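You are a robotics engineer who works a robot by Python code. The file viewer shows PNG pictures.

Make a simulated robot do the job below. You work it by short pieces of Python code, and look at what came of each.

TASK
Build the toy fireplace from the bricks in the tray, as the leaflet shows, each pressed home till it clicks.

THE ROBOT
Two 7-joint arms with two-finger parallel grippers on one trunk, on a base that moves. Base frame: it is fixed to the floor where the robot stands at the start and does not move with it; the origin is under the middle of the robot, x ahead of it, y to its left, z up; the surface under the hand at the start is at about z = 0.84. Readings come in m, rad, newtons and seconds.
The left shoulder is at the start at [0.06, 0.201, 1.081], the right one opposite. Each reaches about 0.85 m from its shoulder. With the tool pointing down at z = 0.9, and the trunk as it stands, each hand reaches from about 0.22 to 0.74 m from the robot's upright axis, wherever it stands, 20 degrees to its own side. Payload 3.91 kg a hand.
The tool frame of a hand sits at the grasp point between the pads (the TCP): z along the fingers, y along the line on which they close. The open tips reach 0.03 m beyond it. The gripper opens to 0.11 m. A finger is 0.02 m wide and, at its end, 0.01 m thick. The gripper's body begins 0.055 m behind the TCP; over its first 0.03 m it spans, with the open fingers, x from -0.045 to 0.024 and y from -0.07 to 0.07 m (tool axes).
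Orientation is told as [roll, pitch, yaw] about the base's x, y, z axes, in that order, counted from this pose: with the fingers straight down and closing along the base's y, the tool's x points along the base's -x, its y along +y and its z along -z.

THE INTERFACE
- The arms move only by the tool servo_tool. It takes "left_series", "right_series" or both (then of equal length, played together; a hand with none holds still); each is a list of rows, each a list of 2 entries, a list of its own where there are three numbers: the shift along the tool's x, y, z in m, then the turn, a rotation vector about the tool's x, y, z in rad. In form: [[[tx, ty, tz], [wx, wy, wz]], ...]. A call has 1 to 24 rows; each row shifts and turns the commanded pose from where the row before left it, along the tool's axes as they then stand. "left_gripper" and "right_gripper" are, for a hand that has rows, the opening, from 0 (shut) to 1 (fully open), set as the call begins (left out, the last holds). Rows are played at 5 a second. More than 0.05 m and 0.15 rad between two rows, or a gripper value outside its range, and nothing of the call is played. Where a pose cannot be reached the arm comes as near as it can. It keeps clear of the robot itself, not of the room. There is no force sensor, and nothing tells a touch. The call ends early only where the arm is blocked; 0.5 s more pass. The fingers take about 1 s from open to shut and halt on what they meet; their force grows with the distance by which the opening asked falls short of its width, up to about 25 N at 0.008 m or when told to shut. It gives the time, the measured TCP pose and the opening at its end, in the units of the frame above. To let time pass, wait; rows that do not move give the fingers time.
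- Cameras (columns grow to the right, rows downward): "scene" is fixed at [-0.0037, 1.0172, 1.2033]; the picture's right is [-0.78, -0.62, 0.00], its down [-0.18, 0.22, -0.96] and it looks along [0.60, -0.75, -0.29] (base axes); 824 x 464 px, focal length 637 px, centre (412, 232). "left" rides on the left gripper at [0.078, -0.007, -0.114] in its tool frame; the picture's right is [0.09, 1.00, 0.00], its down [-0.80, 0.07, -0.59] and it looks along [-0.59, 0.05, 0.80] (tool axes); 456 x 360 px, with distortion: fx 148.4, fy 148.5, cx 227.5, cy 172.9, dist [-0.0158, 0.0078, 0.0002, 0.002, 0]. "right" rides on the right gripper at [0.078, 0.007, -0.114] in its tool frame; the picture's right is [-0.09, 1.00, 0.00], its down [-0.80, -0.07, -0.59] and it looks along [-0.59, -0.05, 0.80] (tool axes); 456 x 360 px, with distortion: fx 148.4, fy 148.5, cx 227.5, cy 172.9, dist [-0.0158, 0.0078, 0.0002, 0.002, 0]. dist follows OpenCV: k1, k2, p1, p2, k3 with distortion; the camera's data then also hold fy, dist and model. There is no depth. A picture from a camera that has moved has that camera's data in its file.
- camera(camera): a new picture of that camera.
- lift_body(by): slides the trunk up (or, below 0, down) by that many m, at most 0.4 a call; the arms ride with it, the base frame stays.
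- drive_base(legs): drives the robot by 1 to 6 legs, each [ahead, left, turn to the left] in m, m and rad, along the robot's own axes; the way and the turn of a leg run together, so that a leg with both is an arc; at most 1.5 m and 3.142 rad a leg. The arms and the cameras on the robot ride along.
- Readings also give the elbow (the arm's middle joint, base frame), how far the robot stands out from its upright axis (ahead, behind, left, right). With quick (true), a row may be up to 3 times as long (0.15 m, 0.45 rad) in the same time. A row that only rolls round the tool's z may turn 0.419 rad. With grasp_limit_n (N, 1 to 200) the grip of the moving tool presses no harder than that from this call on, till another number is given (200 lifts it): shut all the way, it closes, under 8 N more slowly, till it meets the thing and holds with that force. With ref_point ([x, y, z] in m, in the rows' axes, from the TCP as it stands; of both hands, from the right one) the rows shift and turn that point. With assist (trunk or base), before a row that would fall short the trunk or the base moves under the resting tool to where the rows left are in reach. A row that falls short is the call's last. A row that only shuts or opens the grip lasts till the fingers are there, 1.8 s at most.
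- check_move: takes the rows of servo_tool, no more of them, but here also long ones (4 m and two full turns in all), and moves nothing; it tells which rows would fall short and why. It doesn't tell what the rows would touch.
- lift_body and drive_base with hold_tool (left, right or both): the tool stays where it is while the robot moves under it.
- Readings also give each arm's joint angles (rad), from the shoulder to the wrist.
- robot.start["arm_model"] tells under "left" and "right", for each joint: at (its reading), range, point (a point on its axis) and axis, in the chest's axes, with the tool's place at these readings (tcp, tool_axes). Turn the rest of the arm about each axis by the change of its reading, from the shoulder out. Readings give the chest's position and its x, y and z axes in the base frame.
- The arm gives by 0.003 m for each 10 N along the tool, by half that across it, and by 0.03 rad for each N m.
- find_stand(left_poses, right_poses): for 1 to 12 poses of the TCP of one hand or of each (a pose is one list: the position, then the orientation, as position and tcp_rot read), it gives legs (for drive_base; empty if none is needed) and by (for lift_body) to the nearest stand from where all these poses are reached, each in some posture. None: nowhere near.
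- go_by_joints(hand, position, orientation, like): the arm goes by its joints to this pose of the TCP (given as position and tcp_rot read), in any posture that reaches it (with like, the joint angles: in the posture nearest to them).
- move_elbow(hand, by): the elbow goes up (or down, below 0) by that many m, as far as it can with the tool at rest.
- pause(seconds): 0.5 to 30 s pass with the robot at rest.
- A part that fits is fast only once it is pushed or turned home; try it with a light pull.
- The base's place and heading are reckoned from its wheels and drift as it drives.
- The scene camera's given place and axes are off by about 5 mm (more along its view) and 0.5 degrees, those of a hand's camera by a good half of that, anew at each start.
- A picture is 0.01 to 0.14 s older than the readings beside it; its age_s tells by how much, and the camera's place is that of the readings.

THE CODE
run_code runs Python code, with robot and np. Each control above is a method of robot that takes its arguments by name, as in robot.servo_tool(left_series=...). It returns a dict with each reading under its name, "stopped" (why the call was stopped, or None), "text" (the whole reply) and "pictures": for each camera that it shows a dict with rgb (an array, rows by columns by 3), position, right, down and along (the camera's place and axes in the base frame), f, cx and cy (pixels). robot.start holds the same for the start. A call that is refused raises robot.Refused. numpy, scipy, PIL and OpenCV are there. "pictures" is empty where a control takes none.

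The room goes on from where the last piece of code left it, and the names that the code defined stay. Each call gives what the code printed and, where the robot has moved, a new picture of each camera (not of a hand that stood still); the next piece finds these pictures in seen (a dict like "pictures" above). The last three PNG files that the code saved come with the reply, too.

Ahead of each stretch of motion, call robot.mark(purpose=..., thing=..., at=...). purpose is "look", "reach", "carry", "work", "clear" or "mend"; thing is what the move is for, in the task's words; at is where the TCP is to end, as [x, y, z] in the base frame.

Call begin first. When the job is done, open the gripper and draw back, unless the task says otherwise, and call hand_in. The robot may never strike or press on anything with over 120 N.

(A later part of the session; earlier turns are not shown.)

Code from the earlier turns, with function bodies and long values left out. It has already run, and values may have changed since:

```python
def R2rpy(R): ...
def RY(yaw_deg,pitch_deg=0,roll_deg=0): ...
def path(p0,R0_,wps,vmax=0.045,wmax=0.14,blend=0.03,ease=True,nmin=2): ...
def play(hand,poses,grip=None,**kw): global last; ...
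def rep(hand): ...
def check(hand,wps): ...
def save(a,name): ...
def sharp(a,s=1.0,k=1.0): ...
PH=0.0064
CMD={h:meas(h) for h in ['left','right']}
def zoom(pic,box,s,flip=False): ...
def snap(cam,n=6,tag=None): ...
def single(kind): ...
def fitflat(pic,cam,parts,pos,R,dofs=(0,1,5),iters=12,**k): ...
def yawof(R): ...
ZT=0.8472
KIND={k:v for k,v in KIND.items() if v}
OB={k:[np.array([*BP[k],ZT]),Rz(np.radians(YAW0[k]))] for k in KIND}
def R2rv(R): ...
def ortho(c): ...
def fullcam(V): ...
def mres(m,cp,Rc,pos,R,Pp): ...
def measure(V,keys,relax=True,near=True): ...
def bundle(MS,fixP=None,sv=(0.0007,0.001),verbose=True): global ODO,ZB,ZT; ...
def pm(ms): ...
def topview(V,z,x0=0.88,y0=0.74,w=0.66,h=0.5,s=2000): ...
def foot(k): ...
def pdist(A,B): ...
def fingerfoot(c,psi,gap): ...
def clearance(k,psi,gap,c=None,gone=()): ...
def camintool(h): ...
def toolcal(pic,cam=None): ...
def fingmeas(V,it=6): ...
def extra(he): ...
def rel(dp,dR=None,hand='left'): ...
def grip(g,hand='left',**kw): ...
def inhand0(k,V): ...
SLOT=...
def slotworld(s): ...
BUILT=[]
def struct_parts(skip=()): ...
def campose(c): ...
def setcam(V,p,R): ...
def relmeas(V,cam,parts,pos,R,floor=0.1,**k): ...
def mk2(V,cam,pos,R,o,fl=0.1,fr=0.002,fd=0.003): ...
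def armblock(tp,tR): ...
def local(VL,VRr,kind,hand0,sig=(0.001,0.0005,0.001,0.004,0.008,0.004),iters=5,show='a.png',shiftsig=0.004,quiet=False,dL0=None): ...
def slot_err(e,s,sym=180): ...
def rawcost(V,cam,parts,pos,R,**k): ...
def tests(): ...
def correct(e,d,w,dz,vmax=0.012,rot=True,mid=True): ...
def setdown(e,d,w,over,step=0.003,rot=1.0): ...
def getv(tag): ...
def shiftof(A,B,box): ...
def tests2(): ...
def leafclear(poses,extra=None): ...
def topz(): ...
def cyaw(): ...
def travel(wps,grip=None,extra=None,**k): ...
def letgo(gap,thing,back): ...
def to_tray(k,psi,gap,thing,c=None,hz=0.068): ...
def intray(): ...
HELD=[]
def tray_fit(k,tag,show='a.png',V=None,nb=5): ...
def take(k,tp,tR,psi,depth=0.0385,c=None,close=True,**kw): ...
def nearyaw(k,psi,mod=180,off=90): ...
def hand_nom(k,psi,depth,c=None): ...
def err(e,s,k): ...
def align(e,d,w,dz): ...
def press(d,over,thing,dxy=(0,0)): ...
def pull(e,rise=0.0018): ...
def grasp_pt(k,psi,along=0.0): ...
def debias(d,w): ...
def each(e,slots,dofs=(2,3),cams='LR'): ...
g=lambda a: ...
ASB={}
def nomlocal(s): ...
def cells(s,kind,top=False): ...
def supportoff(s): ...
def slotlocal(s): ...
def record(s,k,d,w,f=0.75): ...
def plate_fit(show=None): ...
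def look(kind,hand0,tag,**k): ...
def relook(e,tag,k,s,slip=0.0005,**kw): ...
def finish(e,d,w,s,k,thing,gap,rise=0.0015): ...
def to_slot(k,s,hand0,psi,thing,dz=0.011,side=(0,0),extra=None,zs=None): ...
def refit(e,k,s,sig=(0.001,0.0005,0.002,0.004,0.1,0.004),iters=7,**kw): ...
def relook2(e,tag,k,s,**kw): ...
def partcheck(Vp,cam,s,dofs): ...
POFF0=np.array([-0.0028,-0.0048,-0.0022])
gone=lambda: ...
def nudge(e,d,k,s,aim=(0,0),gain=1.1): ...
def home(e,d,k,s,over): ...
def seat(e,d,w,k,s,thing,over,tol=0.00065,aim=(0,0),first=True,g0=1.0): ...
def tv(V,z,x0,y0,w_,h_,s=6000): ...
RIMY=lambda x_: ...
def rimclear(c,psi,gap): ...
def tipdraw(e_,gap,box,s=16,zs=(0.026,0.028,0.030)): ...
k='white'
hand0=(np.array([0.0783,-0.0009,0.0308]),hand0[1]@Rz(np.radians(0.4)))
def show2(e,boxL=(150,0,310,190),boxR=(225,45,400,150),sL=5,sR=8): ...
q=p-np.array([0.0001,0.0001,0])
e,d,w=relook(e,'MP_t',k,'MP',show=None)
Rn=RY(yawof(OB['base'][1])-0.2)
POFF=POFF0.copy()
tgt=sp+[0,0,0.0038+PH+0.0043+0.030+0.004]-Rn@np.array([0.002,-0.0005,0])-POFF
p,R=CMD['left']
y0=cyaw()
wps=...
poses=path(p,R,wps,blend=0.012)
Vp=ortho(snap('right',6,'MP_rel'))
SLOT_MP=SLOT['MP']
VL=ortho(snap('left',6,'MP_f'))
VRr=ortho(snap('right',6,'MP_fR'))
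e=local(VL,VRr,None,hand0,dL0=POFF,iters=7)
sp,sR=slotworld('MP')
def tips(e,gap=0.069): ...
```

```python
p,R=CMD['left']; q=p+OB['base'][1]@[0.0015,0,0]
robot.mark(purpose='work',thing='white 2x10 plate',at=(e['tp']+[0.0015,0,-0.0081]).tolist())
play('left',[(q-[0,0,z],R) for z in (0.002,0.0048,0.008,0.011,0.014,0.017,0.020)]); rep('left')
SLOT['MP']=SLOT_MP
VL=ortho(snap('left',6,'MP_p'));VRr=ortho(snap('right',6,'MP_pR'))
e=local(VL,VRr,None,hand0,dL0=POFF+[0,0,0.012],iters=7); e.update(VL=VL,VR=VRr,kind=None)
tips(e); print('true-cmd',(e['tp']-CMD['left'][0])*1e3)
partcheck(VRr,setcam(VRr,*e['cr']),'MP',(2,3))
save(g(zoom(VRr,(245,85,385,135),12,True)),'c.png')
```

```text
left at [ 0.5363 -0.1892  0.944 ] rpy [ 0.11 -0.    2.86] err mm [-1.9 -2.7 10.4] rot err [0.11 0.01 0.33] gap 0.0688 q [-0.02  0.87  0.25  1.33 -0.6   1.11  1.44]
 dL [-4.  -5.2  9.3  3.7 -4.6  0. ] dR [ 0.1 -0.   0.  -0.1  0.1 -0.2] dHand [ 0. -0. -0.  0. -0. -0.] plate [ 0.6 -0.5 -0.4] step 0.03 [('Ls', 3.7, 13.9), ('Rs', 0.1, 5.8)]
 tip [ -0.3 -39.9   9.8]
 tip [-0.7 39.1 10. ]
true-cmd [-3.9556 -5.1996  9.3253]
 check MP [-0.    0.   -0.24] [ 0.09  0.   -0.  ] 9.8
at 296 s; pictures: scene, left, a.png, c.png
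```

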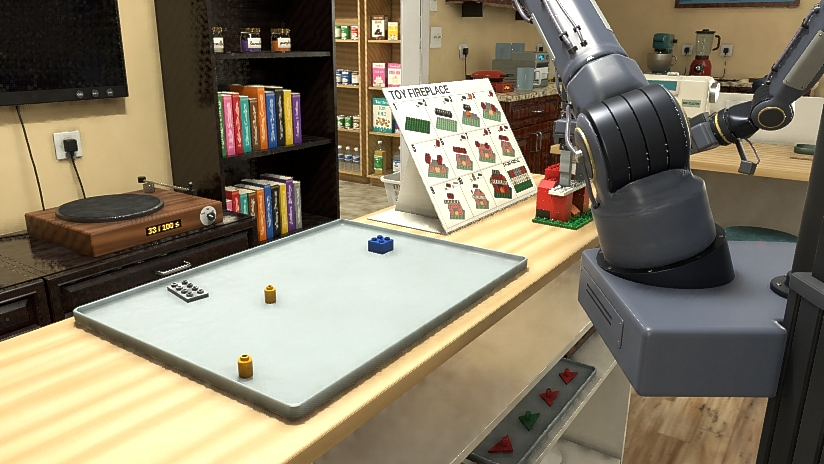

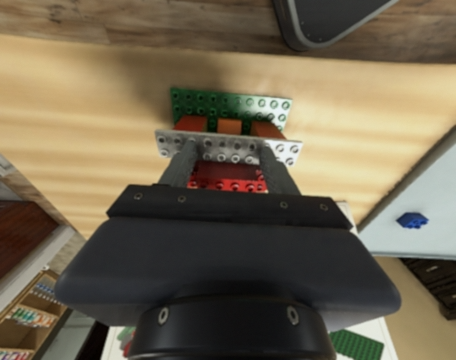

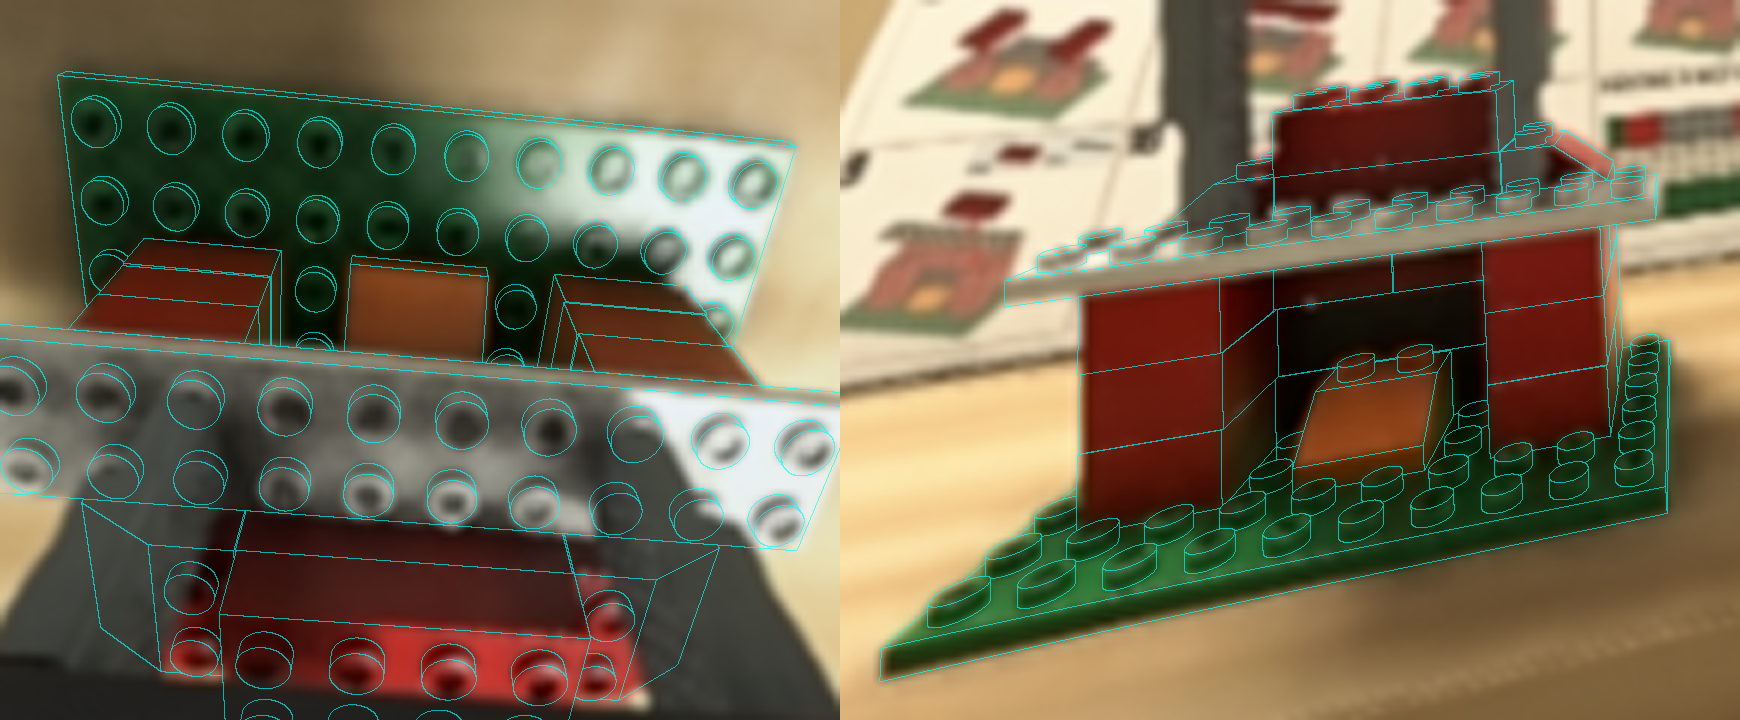

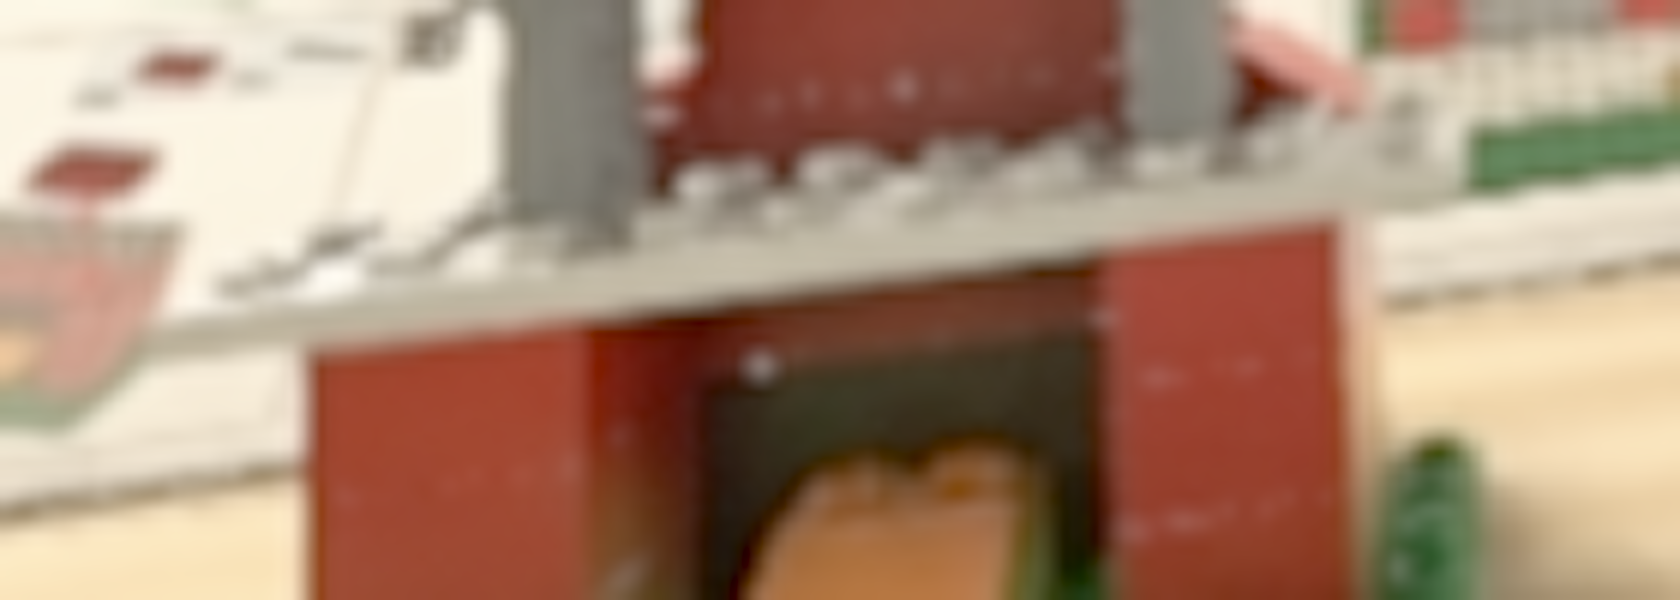

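```python
p,R=CMD['left']
robot.mark(purpose='clear',thing='white 2x10 plate',at=(e['tp']+[0,0,0.01]).tolist())
play('left',[(p+[0,0,z],R) for z in (0.008,0.020)]); rep('left')
k='y2'; psi=3.0; c=grasp_pt(k,psi); print(psi,c,clearance(k,psi,0.026,gone=gone()))
to_tray(k,psi,0.0255,'yellow round brick',c=c,hz=0.062)
V,tp,tR=tray_fit(k,'y2_h'); Vp,cam=plate_fit(); partcheck(Vp,cam,'MP',(2,3)); save(g(zoom(Vp,(235,35,400,165),7,True)),'b.png')
c=grasp_pt(k,psi); print(psi,c)
```

```text
left at [ 0.5374 -0.1892  0.9545] rpy [ 0.17 -0.11  2.92] err mm [-0.8 -2.7  0.9] rot err [ 0.18 -0.11  0.39] gap 0.0685 q [-0.    0.85  0.28  1.33 -0.62  1.14  1.45]
3.0 [0.6512 0.5054 0.8445] [('grey', 73.5), ('y1', 166.1)]
 rows 19 leaflet clearance 0.071
left at [0.6498 0.5033 0.9094] rpy [-0.17  0.    3.44] err mm [-4.2 -2.6  0.7] rot err [-0.17 -0.01  0.44] gap 0.0251 q [ 1.37  0.41 -0.16  1.56  0.06  0.83 -0.59]
 dv [ 0.5 -0.4 -0.3 -1.3  1.9  1.5] y2 moved [ 0.5  0.3 -0. ] [('y2', 2), ('blue', 1)] true-cmd [-3.4 -2.8 -0.3]
 part in tool [ 0.5  2.  63.9] yaw 0.9 tool [0.11 0.21 3.49]
 plate [ 0.5334 -0.1928  0.8396] 2.76 moved [ 0.6 -1.   0. ] 6.3
 check MP [ 0.   -0.    0.39] [0.34 0.   0.  ] 8.1
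3.0 [0.6517 0.5058 0.8445]
at 302 s; pictures: scene, left, a.png, b.png
```

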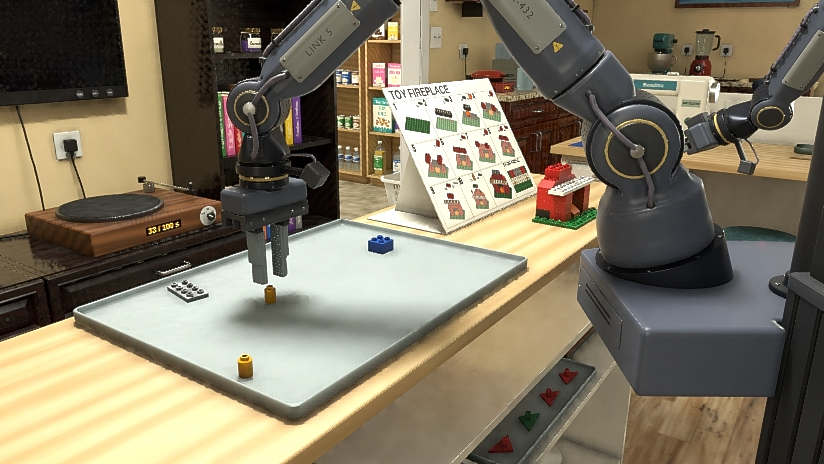

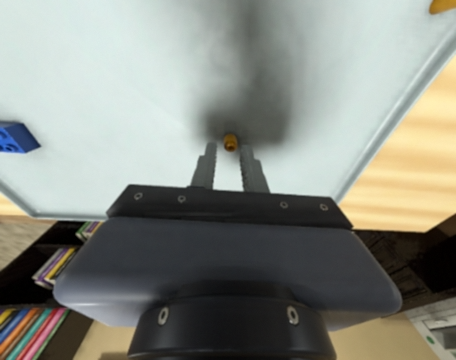

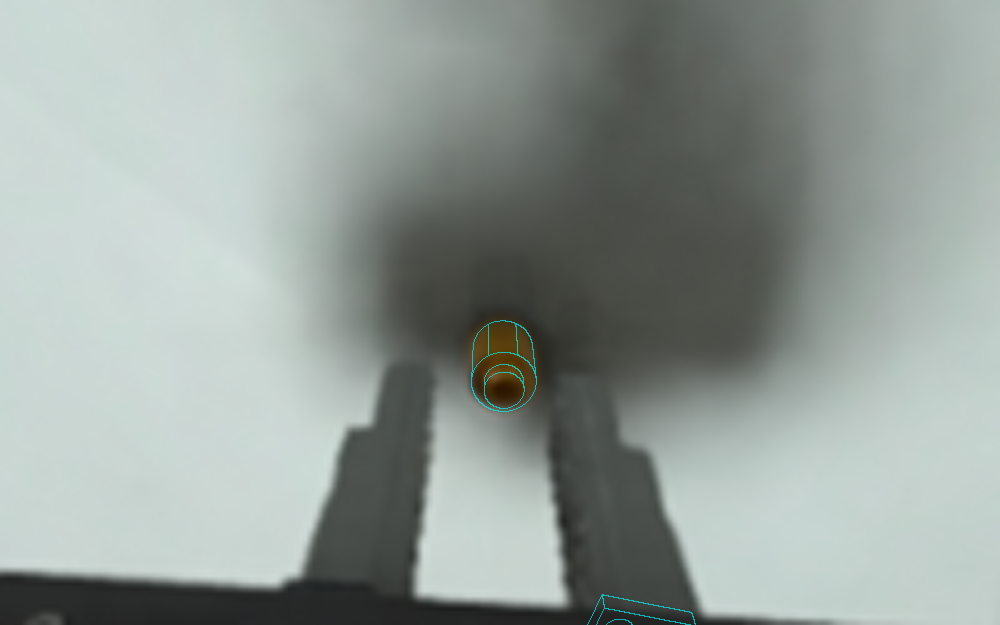

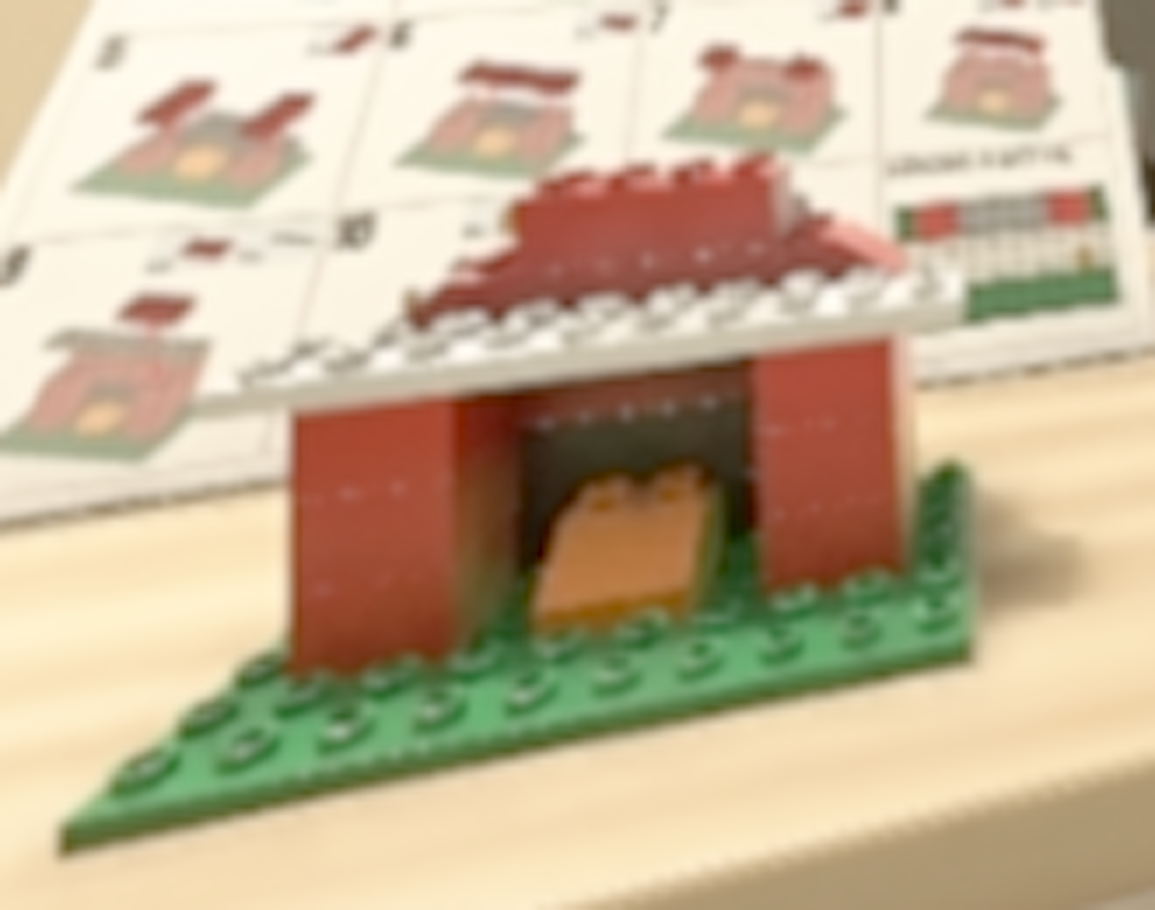

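```python
A=getv('MP_t'); a=zoom(A,(295,110,400,210),10); save(np.rot90(sharp(a,6,0.8),1).copy(),'a.png')
A=getv('S2_t'); a=zoom(A,(300,45,420,150),9); save(np.rot90(sharp(a,5,0.8),1).copy(),'b.png')
```

```text
at 302 s; pictures: a.png, b.png
```

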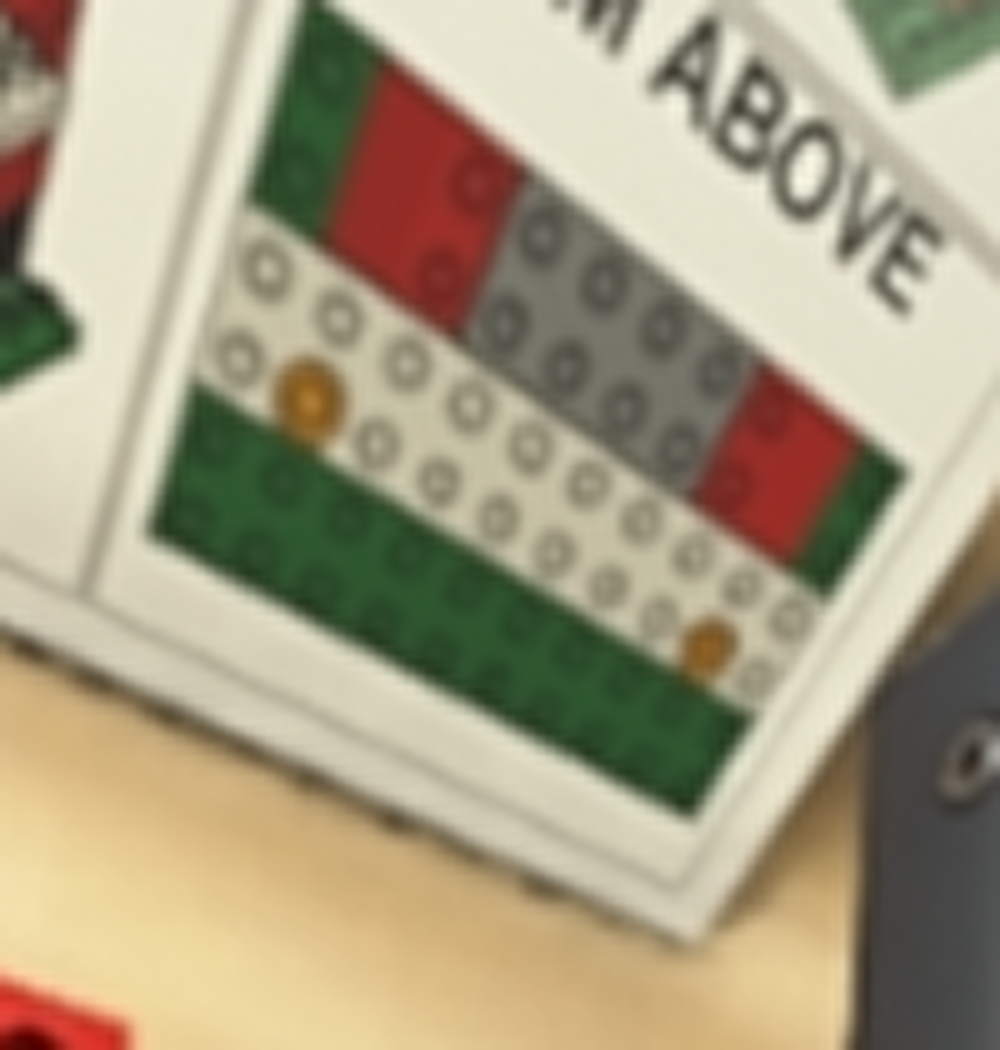

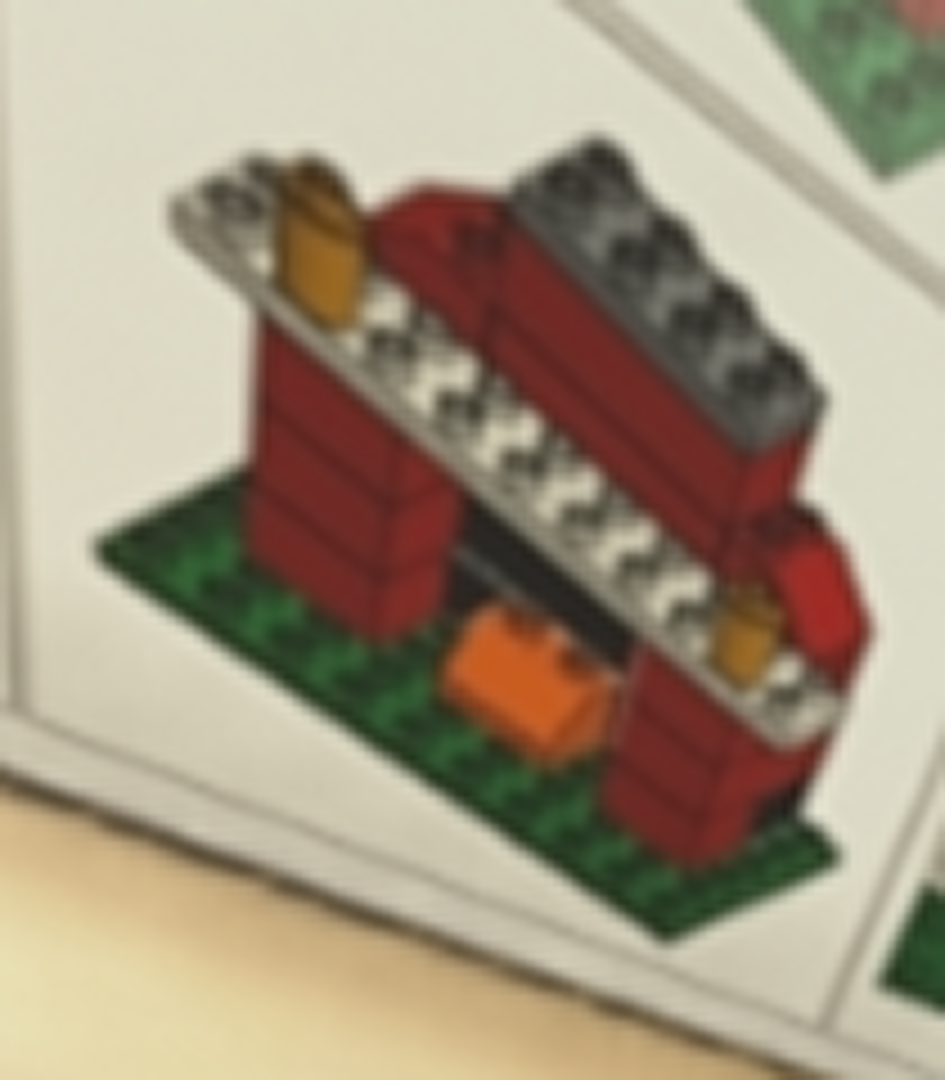

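```python
POFF=np.array([-0.0033,-0.0047,-0.0018])
robot.mark(purpose='reach',thing='yellow round brick',at=[float(c[0]),float(c[1]),ZT+0.0385])
take(k,tp,tR,psi,c=c,depth=0.0385)
hand0=hand_nom(k,psi,0.038,c); print(hand0, slotlocal('Y2')[0])
to_slot(k,'Y2',hand0,-0.3,'yellow round brick',side=(0,0))
e=look(KIND[k],hand0,'Y2_h',dL0=POFF); d,w=debias(*err(e,'Y2',k)); print(d*1e3,np.degrees(w))
```

```text
left at [0.6506 0.5061 0.8849] rpy [-0.11  0.23  2.92] err mm [-4.5 -2.5  1.1] rot err [-0.13  0.22  0.41] gap 0.0251 q [ 1.38  0.47 -0.16  1.55  0.07  0.78 -0.61]
left at [0.6502 0.5052 0.8843] rpy [ 0.23 -0.11  2.98] err mm [-4.9 -3.4  0.5] rot err [ 0.23 -0.1   0.47] gap 0.0146 q [ 1.38  0.46 -0.16  1.56  0.07  0.77 -0.61]
(array([ 0.002 , -0.0005,  0.038 ]), array([[-1.,  0.,  0.],
       [ 0.,  1.,  0.],
       [ 0.,  0., -1.]])) [-0.0077 -0.0554  0.0696]
 rows 21 leaflet clearance 0.073
left at [ 0.5344 -0.2462  0.96  ] rpy [0.   0.   2.86] err mm [ 0.8 -2.9 -0.1] rot err [0.   0.   0.41] gap 0.0146 q [-0.09  0.99  0.28  1.08 -0.6   1.25  1.44]
 dL [-2.8 -5.4 -1.7  1.1  0.4  0.9] dR [ 0.  -0.2 -0.   0.4 -0.1 -0.5] dHand [-0.1  0.3 -0.4  1.  -2.3  0. ] plate [-0.3  0.2  2.7] step 0.16 [('Ls', 0.3, 14.1), ('Lh', 1.2, 6.4), ('Rs', 0.2, 6.1), ('Rh', 0.4, 8.1)]
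 true-reading [-3.5 -2.5 -1.6] true-cmd [-2.8 -5.4 -1.7] in hand [ 1.9 -0.2 37.6]
 part - slot Y2: mm [ 0.58 -0.47 11.51] deg [0.12 0.04 0.1 ]
[ 0.6064 -0.4409 11.5129] [ 0.      0.     -0.1146]
at 309 s; pictures: scene, left, a.png
```

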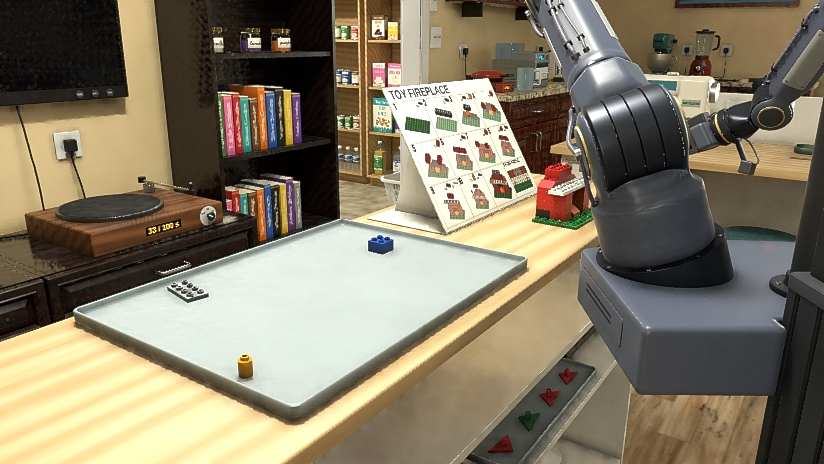

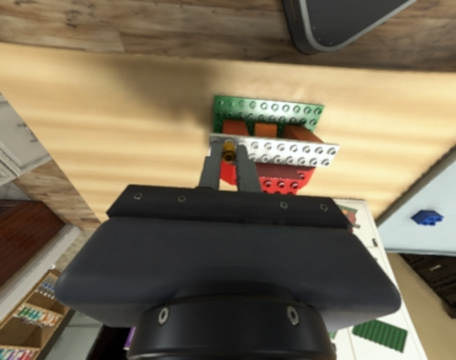

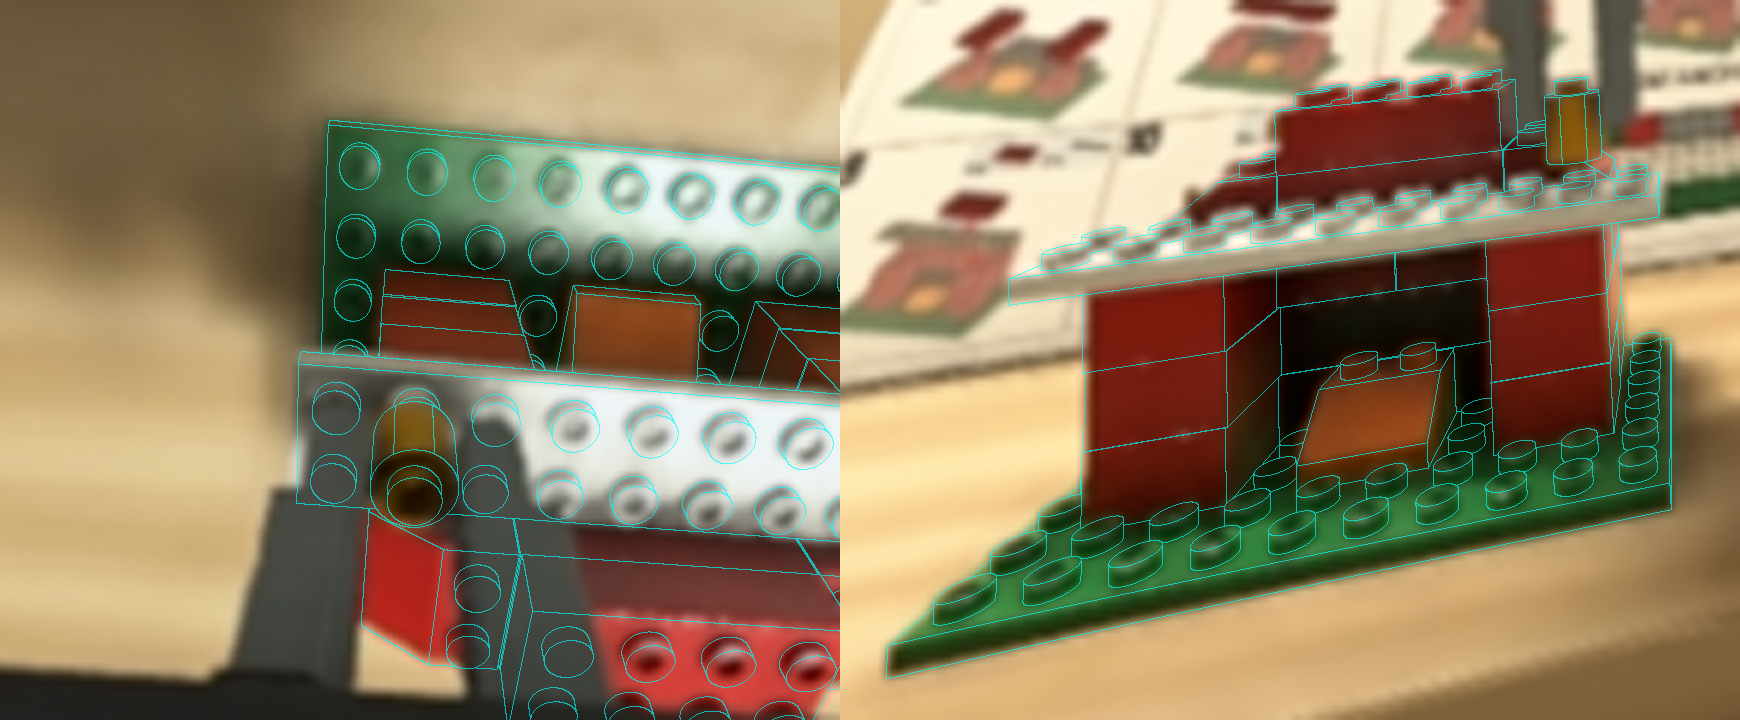

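```python
def heldobjs(e):
    hp=e['tp']+e['tR']@e['hand'][0]; hR=e['tR']@e['hand'][1]
    return [(pr,hp+hR@lp,hR@lR,g_) for pr,lp,lR,g_ in single(e['kind'])]
def pc2(e,s,dofs,which='L'):
    V=e['V'+which]; cam=setcam(V,*e['cl' if which=='L' else 'cr'])
    k_=dict(BUILT)[s];bp,bR=OB['base'];oth=[(pr,bp+bR@lp,bR@lR,g_) for pr,lp,lR,g_ in struct_parts(skip=[s])]+(heldobjs(e) if e.get('kind') else []);sp,sR=slotworld(s)
    p,R,o=fitflat(V,cam,single(KIND[k_]),sp,sR,dofs=dofs,others=oth,iters=8)
    if o: print(' check',which,s,(bR.T@(p-sp)*1e3).round(2),np.degrees(bR.T@R2rv(R@sR.T)).round(2),round(o['rms'],1))
pc2(e,'MP',(0,1,5)); pc2(e,'MP',(0,1,2,5)); pc2(e,'MP',(1,2),'R'); pc2(e,'M2',(0,1))
show2(e,boxL=(200,120,280,185),boxR=(240,100,300,145),sL=14,sR=18)
```

```text
check L MP [0.03 0.33 0.  ] [ 0.    0.   -0.03] 9.8
 check L MP [-0.39 -0.21  0.97] [ 0.    0.   -0.01] 9.6
 check R MP [-0.    0.07  0.31] [0. 0. 0.] 7.9
 check L M2 [-0.49 -0.22  0.  ] [0. 0. 0.] 4.2
at 309 s; pictures: a.png, b.png
```

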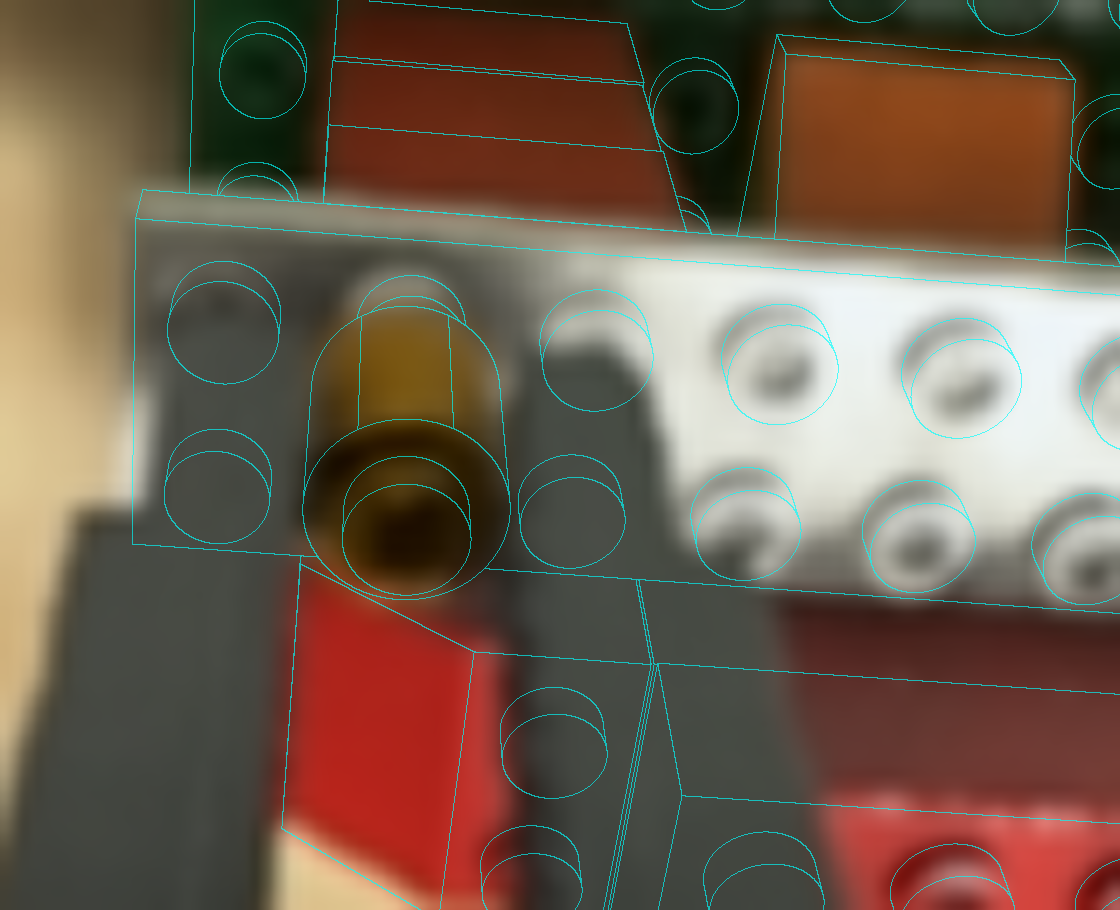

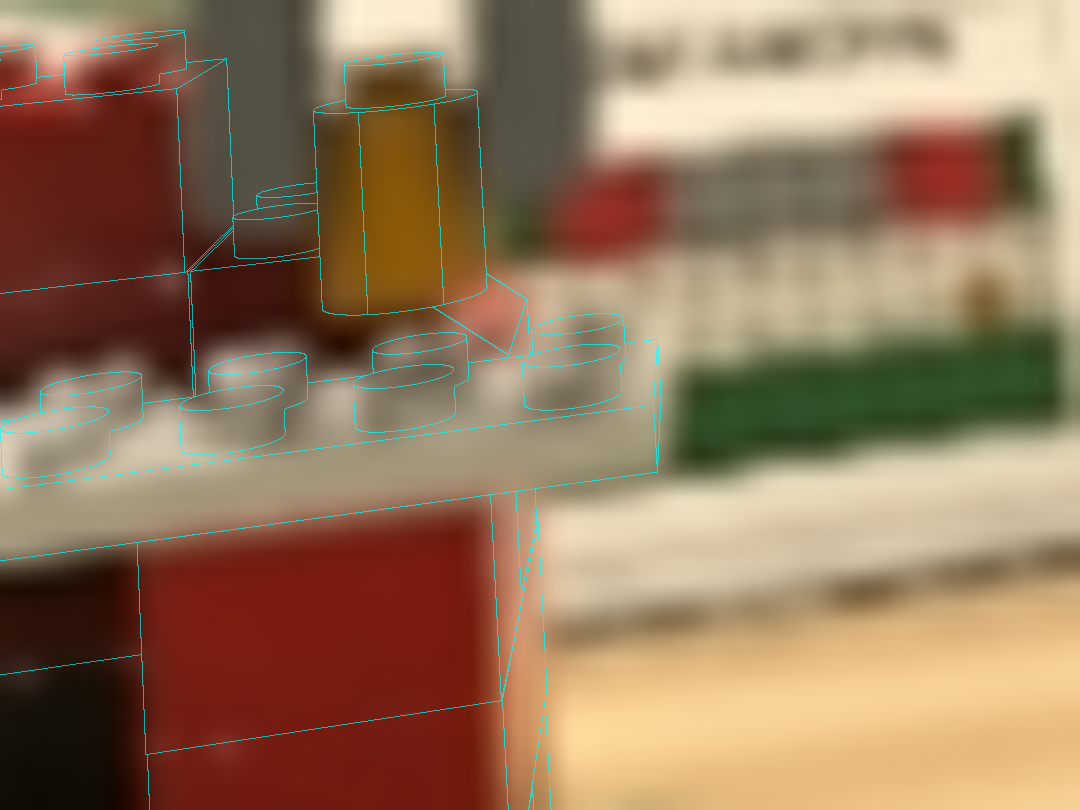

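```python
e,d,w,ok=seat(e,d,w,k,'Y2','yellow round brick',0.0075,aim=(-0.0001,0.0001),g0=1.0); print(ok,d*1e3,np.degrees(w))
save(g(zoom(e['VR'],(240,100,300,145),16,True)),'b.png')
```

```text
left at [ 0.5336 -0.2447  0.9539] rpy [0.11 0.11 2.86] err mm [ 0.7 -2.  -0.3] rot err [0.11 0.12 0.41] gap 0.0146 q [-0.09  1.    0.28  1.09 -0.61  1.24  1.44]
 dL [-2.7 -4.5 -2.  -0.6 -0.8  1.6] dR [-0.  -0.1 -0.   0.5 -0.4 -0.6] dHand [ 0.   0.   0.   0.8 -3.6  0. ] plate [ 0.1 -0.1 -0.1] step 0.13 [('Ls', 0.2, 13.3), ('Lh', 1.1, 6.4), ('Rs', 0.4, 6.0), ('Rh', 0.2, 8.2)]
 true-reading [-3.4 -2.5 -1.7] true-cmd [-2.7 -4.5 -2. ] in hand [ 2.  -0.2 37.6]
 part - slot Y2: mm [-0.07  1.13  5.31] deg [ 0.1  -0.1   0.19]
left at [ 0.5323 -0.246   0.9521] rpy [0.06 0.   2.92] err mm [-0.6 -2.6  1.9] rot err [0.06 0.   0.46] gap 0.0146 q [-0.09  1.    0.27  1.09 -0.61  1.23  1.44]
 dL [-3.9 -4.9  0.8 -0.8  1.4  0.3] dR [-0.  -0.1  0.   0.6 -0.1 -0.3] dHand [-0.   0.   0.   0.5 -4.6  0. ] plate [-0.4 -0.3 -1. ] step 0.05 [('Ls', 0.4, 13.1), ('Lh', 1.3, 6.4), ('Rs', 0.1, 6.1), ('Rh', 0.9, 7.4)]
 true-reading [-3.3 -2.3 -1.1] true-cmd [-3.9 -4.9  0.8] in hand [ 2.  -0.1 37.7]
 part - slot Y2: mm [-0.89  0.23  4.08] deg [-0.03 -0.08  0.15]
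NOT CENTRED
False [-0.8964  0.1867  4.0775] [-0.     -0.     -0.1146]
at 311 s; pictures: scene, left, a.png, b.png
```

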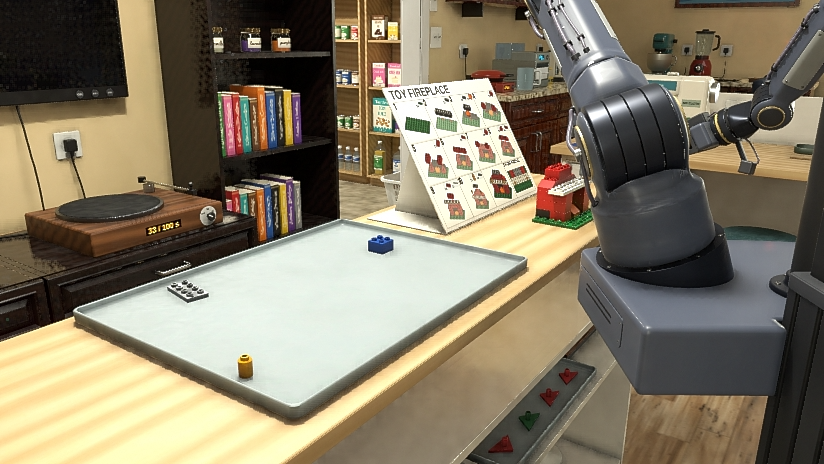

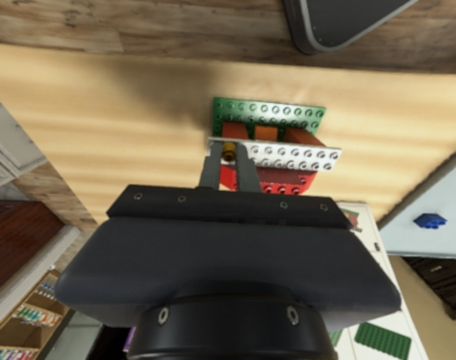

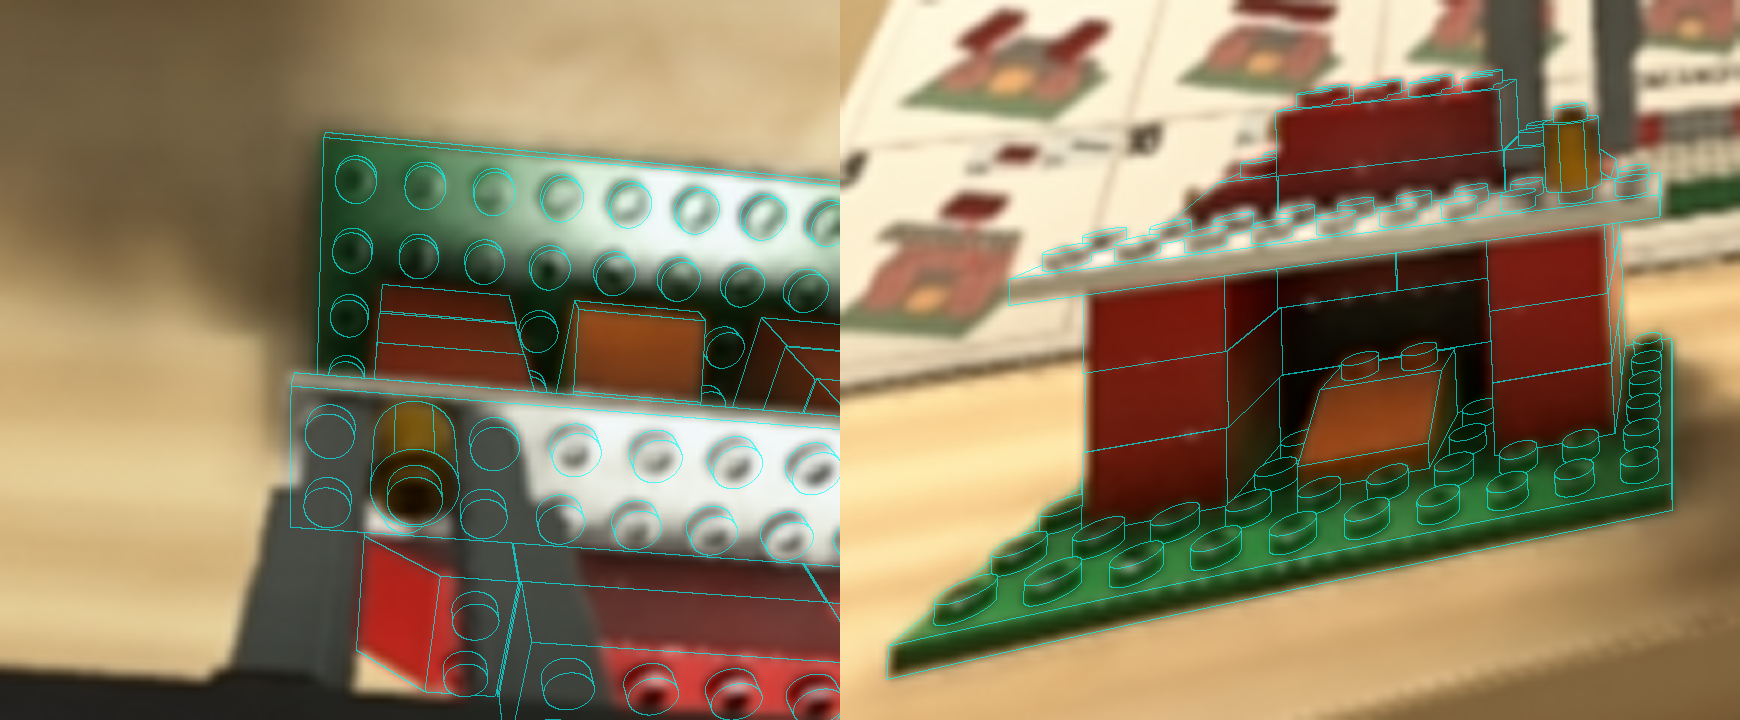

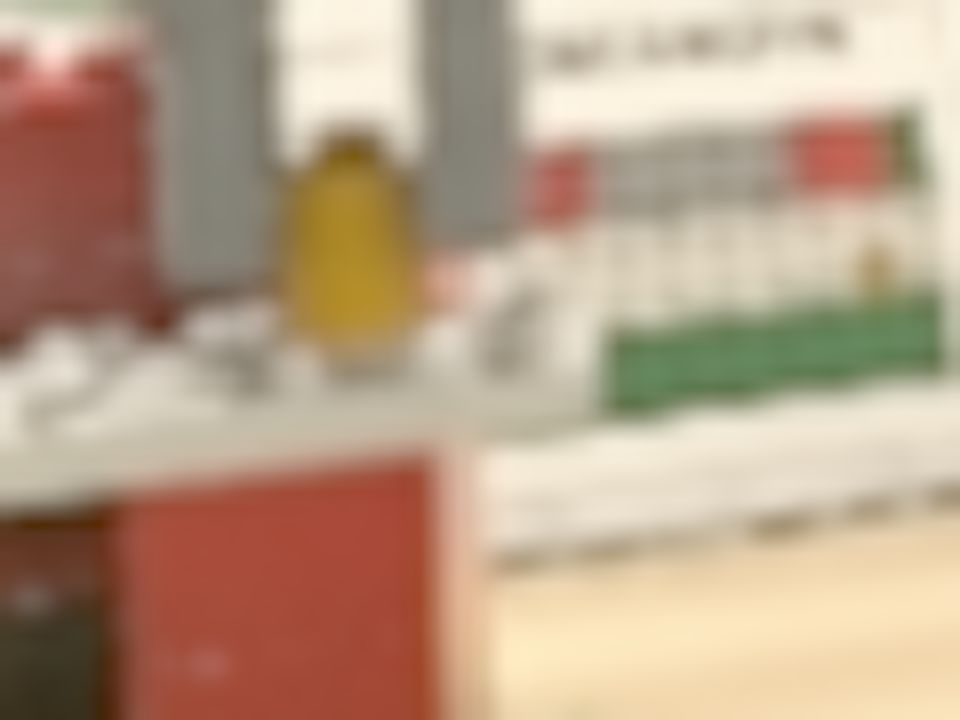

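```python
e,d,w=nudge(e,d,k,'Y2',aim=(0,0.0001),gain=1.0); print(d*1e3)
save(g(zoom(e['VR'],(240,100,300,145),16,True)),'b.png')
```

```text
left at [ 0.5344 -0.2458  0.9508] rpy [0.   0.06 2.81] err mm [ 0.6 -2.3  1.7] rot err [-0.    0.06  0.35] gap 0.0146 q [-0.08  1.    0.27  1.08 -0.61  1.23  1.44]
 dL [-2.9 -4.8 -1.2  1.4 -2.1  1.7] dR [ 0.  -0.2 -0.   0.2 -0.4 -0.5] dHand [ 0.1  0.1 -0.   0.1  0.1 -0. ] plate [ 0.5 -0.1  2.5] step 0.28 [('Ls', 0.9, 14.6), ('Lh', 0.6, 7.7), ('Rs', 0.3, 6.4), ('Rh', 1.9, 5.9)]
 true-reading [-3.5 -2.5 -2.9] true-cmd [-2.9 -4.8 -1.2] in hand [ 2.1 -0.1 37.7]
 part - slot Y2: mm [0.4  0.43 0.98] deg [0.08 0.06 0.12]
[0.3737 0.4459 0.9824]
at 312 s; pictures: scene, left, b.png
```

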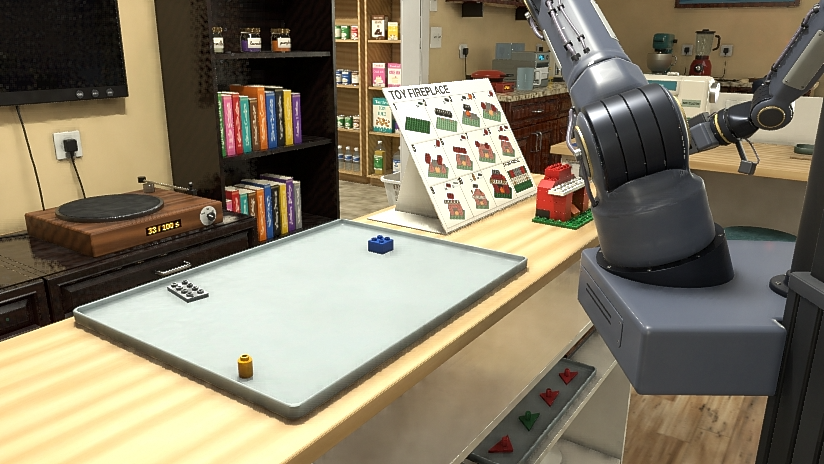

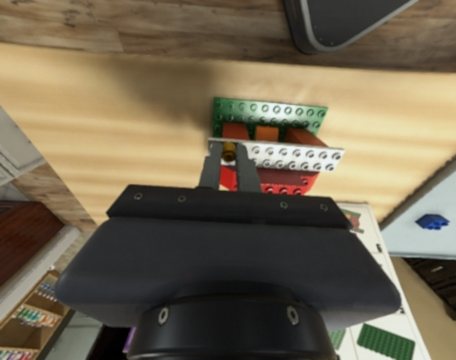

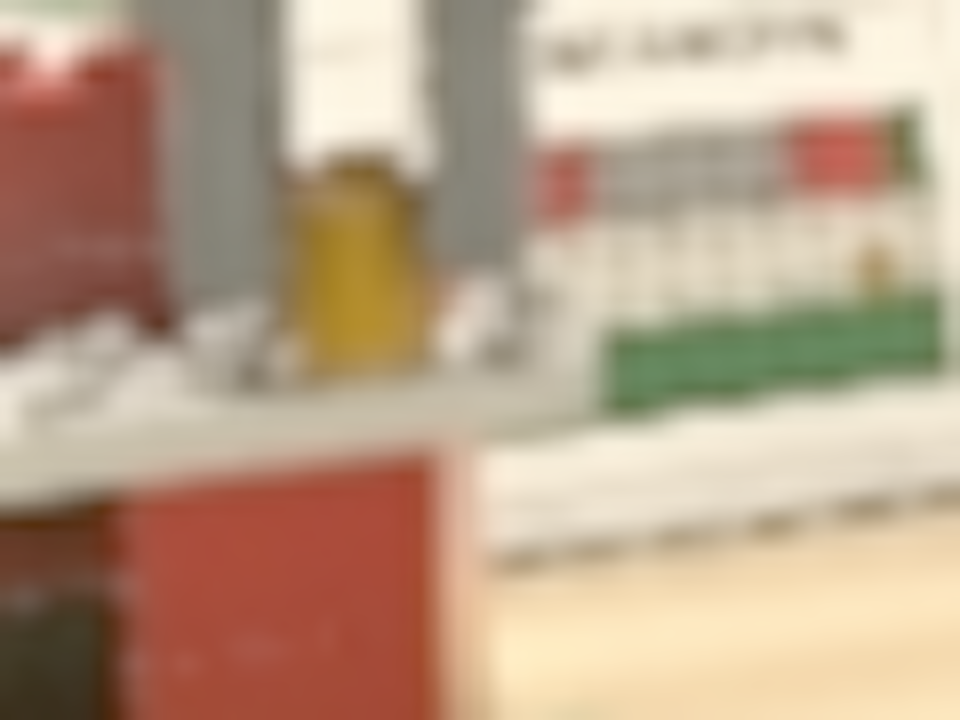

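```python
z0=d[2]; e,d,w=home(e,d,k,'Y2',0.007); print('sank',(z0-d[2])*1e3,d*1e3)
save(g(zoom(e['VR'],(240,100,300,145),16,True)),'b.png')
f=pull; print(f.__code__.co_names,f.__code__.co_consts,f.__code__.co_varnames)
```

```text
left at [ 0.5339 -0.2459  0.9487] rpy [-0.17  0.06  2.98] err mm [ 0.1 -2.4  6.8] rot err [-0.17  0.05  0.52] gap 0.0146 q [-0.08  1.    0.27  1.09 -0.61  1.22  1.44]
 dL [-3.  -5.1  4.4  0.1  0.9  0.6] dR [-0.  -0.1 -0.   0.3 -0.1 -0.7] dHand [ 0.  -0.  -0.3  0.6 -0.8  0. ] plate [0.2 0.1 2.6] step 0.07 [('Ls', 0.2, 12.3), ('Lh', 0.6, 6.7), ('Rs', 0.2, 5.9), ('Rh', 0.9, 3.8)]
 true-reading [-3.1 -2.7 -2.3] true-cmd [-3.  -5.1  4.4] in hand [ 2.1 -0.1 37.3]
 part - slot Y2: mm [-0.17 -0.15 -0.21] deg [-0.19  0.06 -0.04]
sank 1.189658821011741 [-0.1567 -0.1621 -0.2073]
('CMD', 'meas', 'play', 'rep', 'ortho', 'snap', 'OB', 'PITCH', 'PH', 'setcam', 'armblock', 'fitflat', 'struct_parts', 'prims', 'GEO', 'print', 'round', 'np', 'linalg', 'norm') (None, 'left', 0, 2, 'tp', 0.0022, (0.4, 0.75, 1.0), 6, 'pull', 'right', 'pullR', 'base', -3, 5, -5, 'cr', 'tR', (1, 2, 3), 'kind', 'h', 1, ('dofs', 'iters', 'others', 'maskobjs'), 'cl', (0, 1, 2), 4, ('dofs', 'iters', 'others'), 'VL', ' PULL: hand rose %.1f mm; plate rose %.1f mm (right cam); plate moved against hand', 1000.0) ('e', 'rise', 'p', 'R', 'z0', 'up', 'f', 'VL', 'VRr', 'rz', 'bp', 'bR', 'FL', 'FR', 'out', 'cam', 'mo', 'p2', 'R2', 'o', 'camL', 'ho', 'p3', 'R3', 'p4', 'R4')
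at 313 s; pictures: scene, a.png, b.png
```

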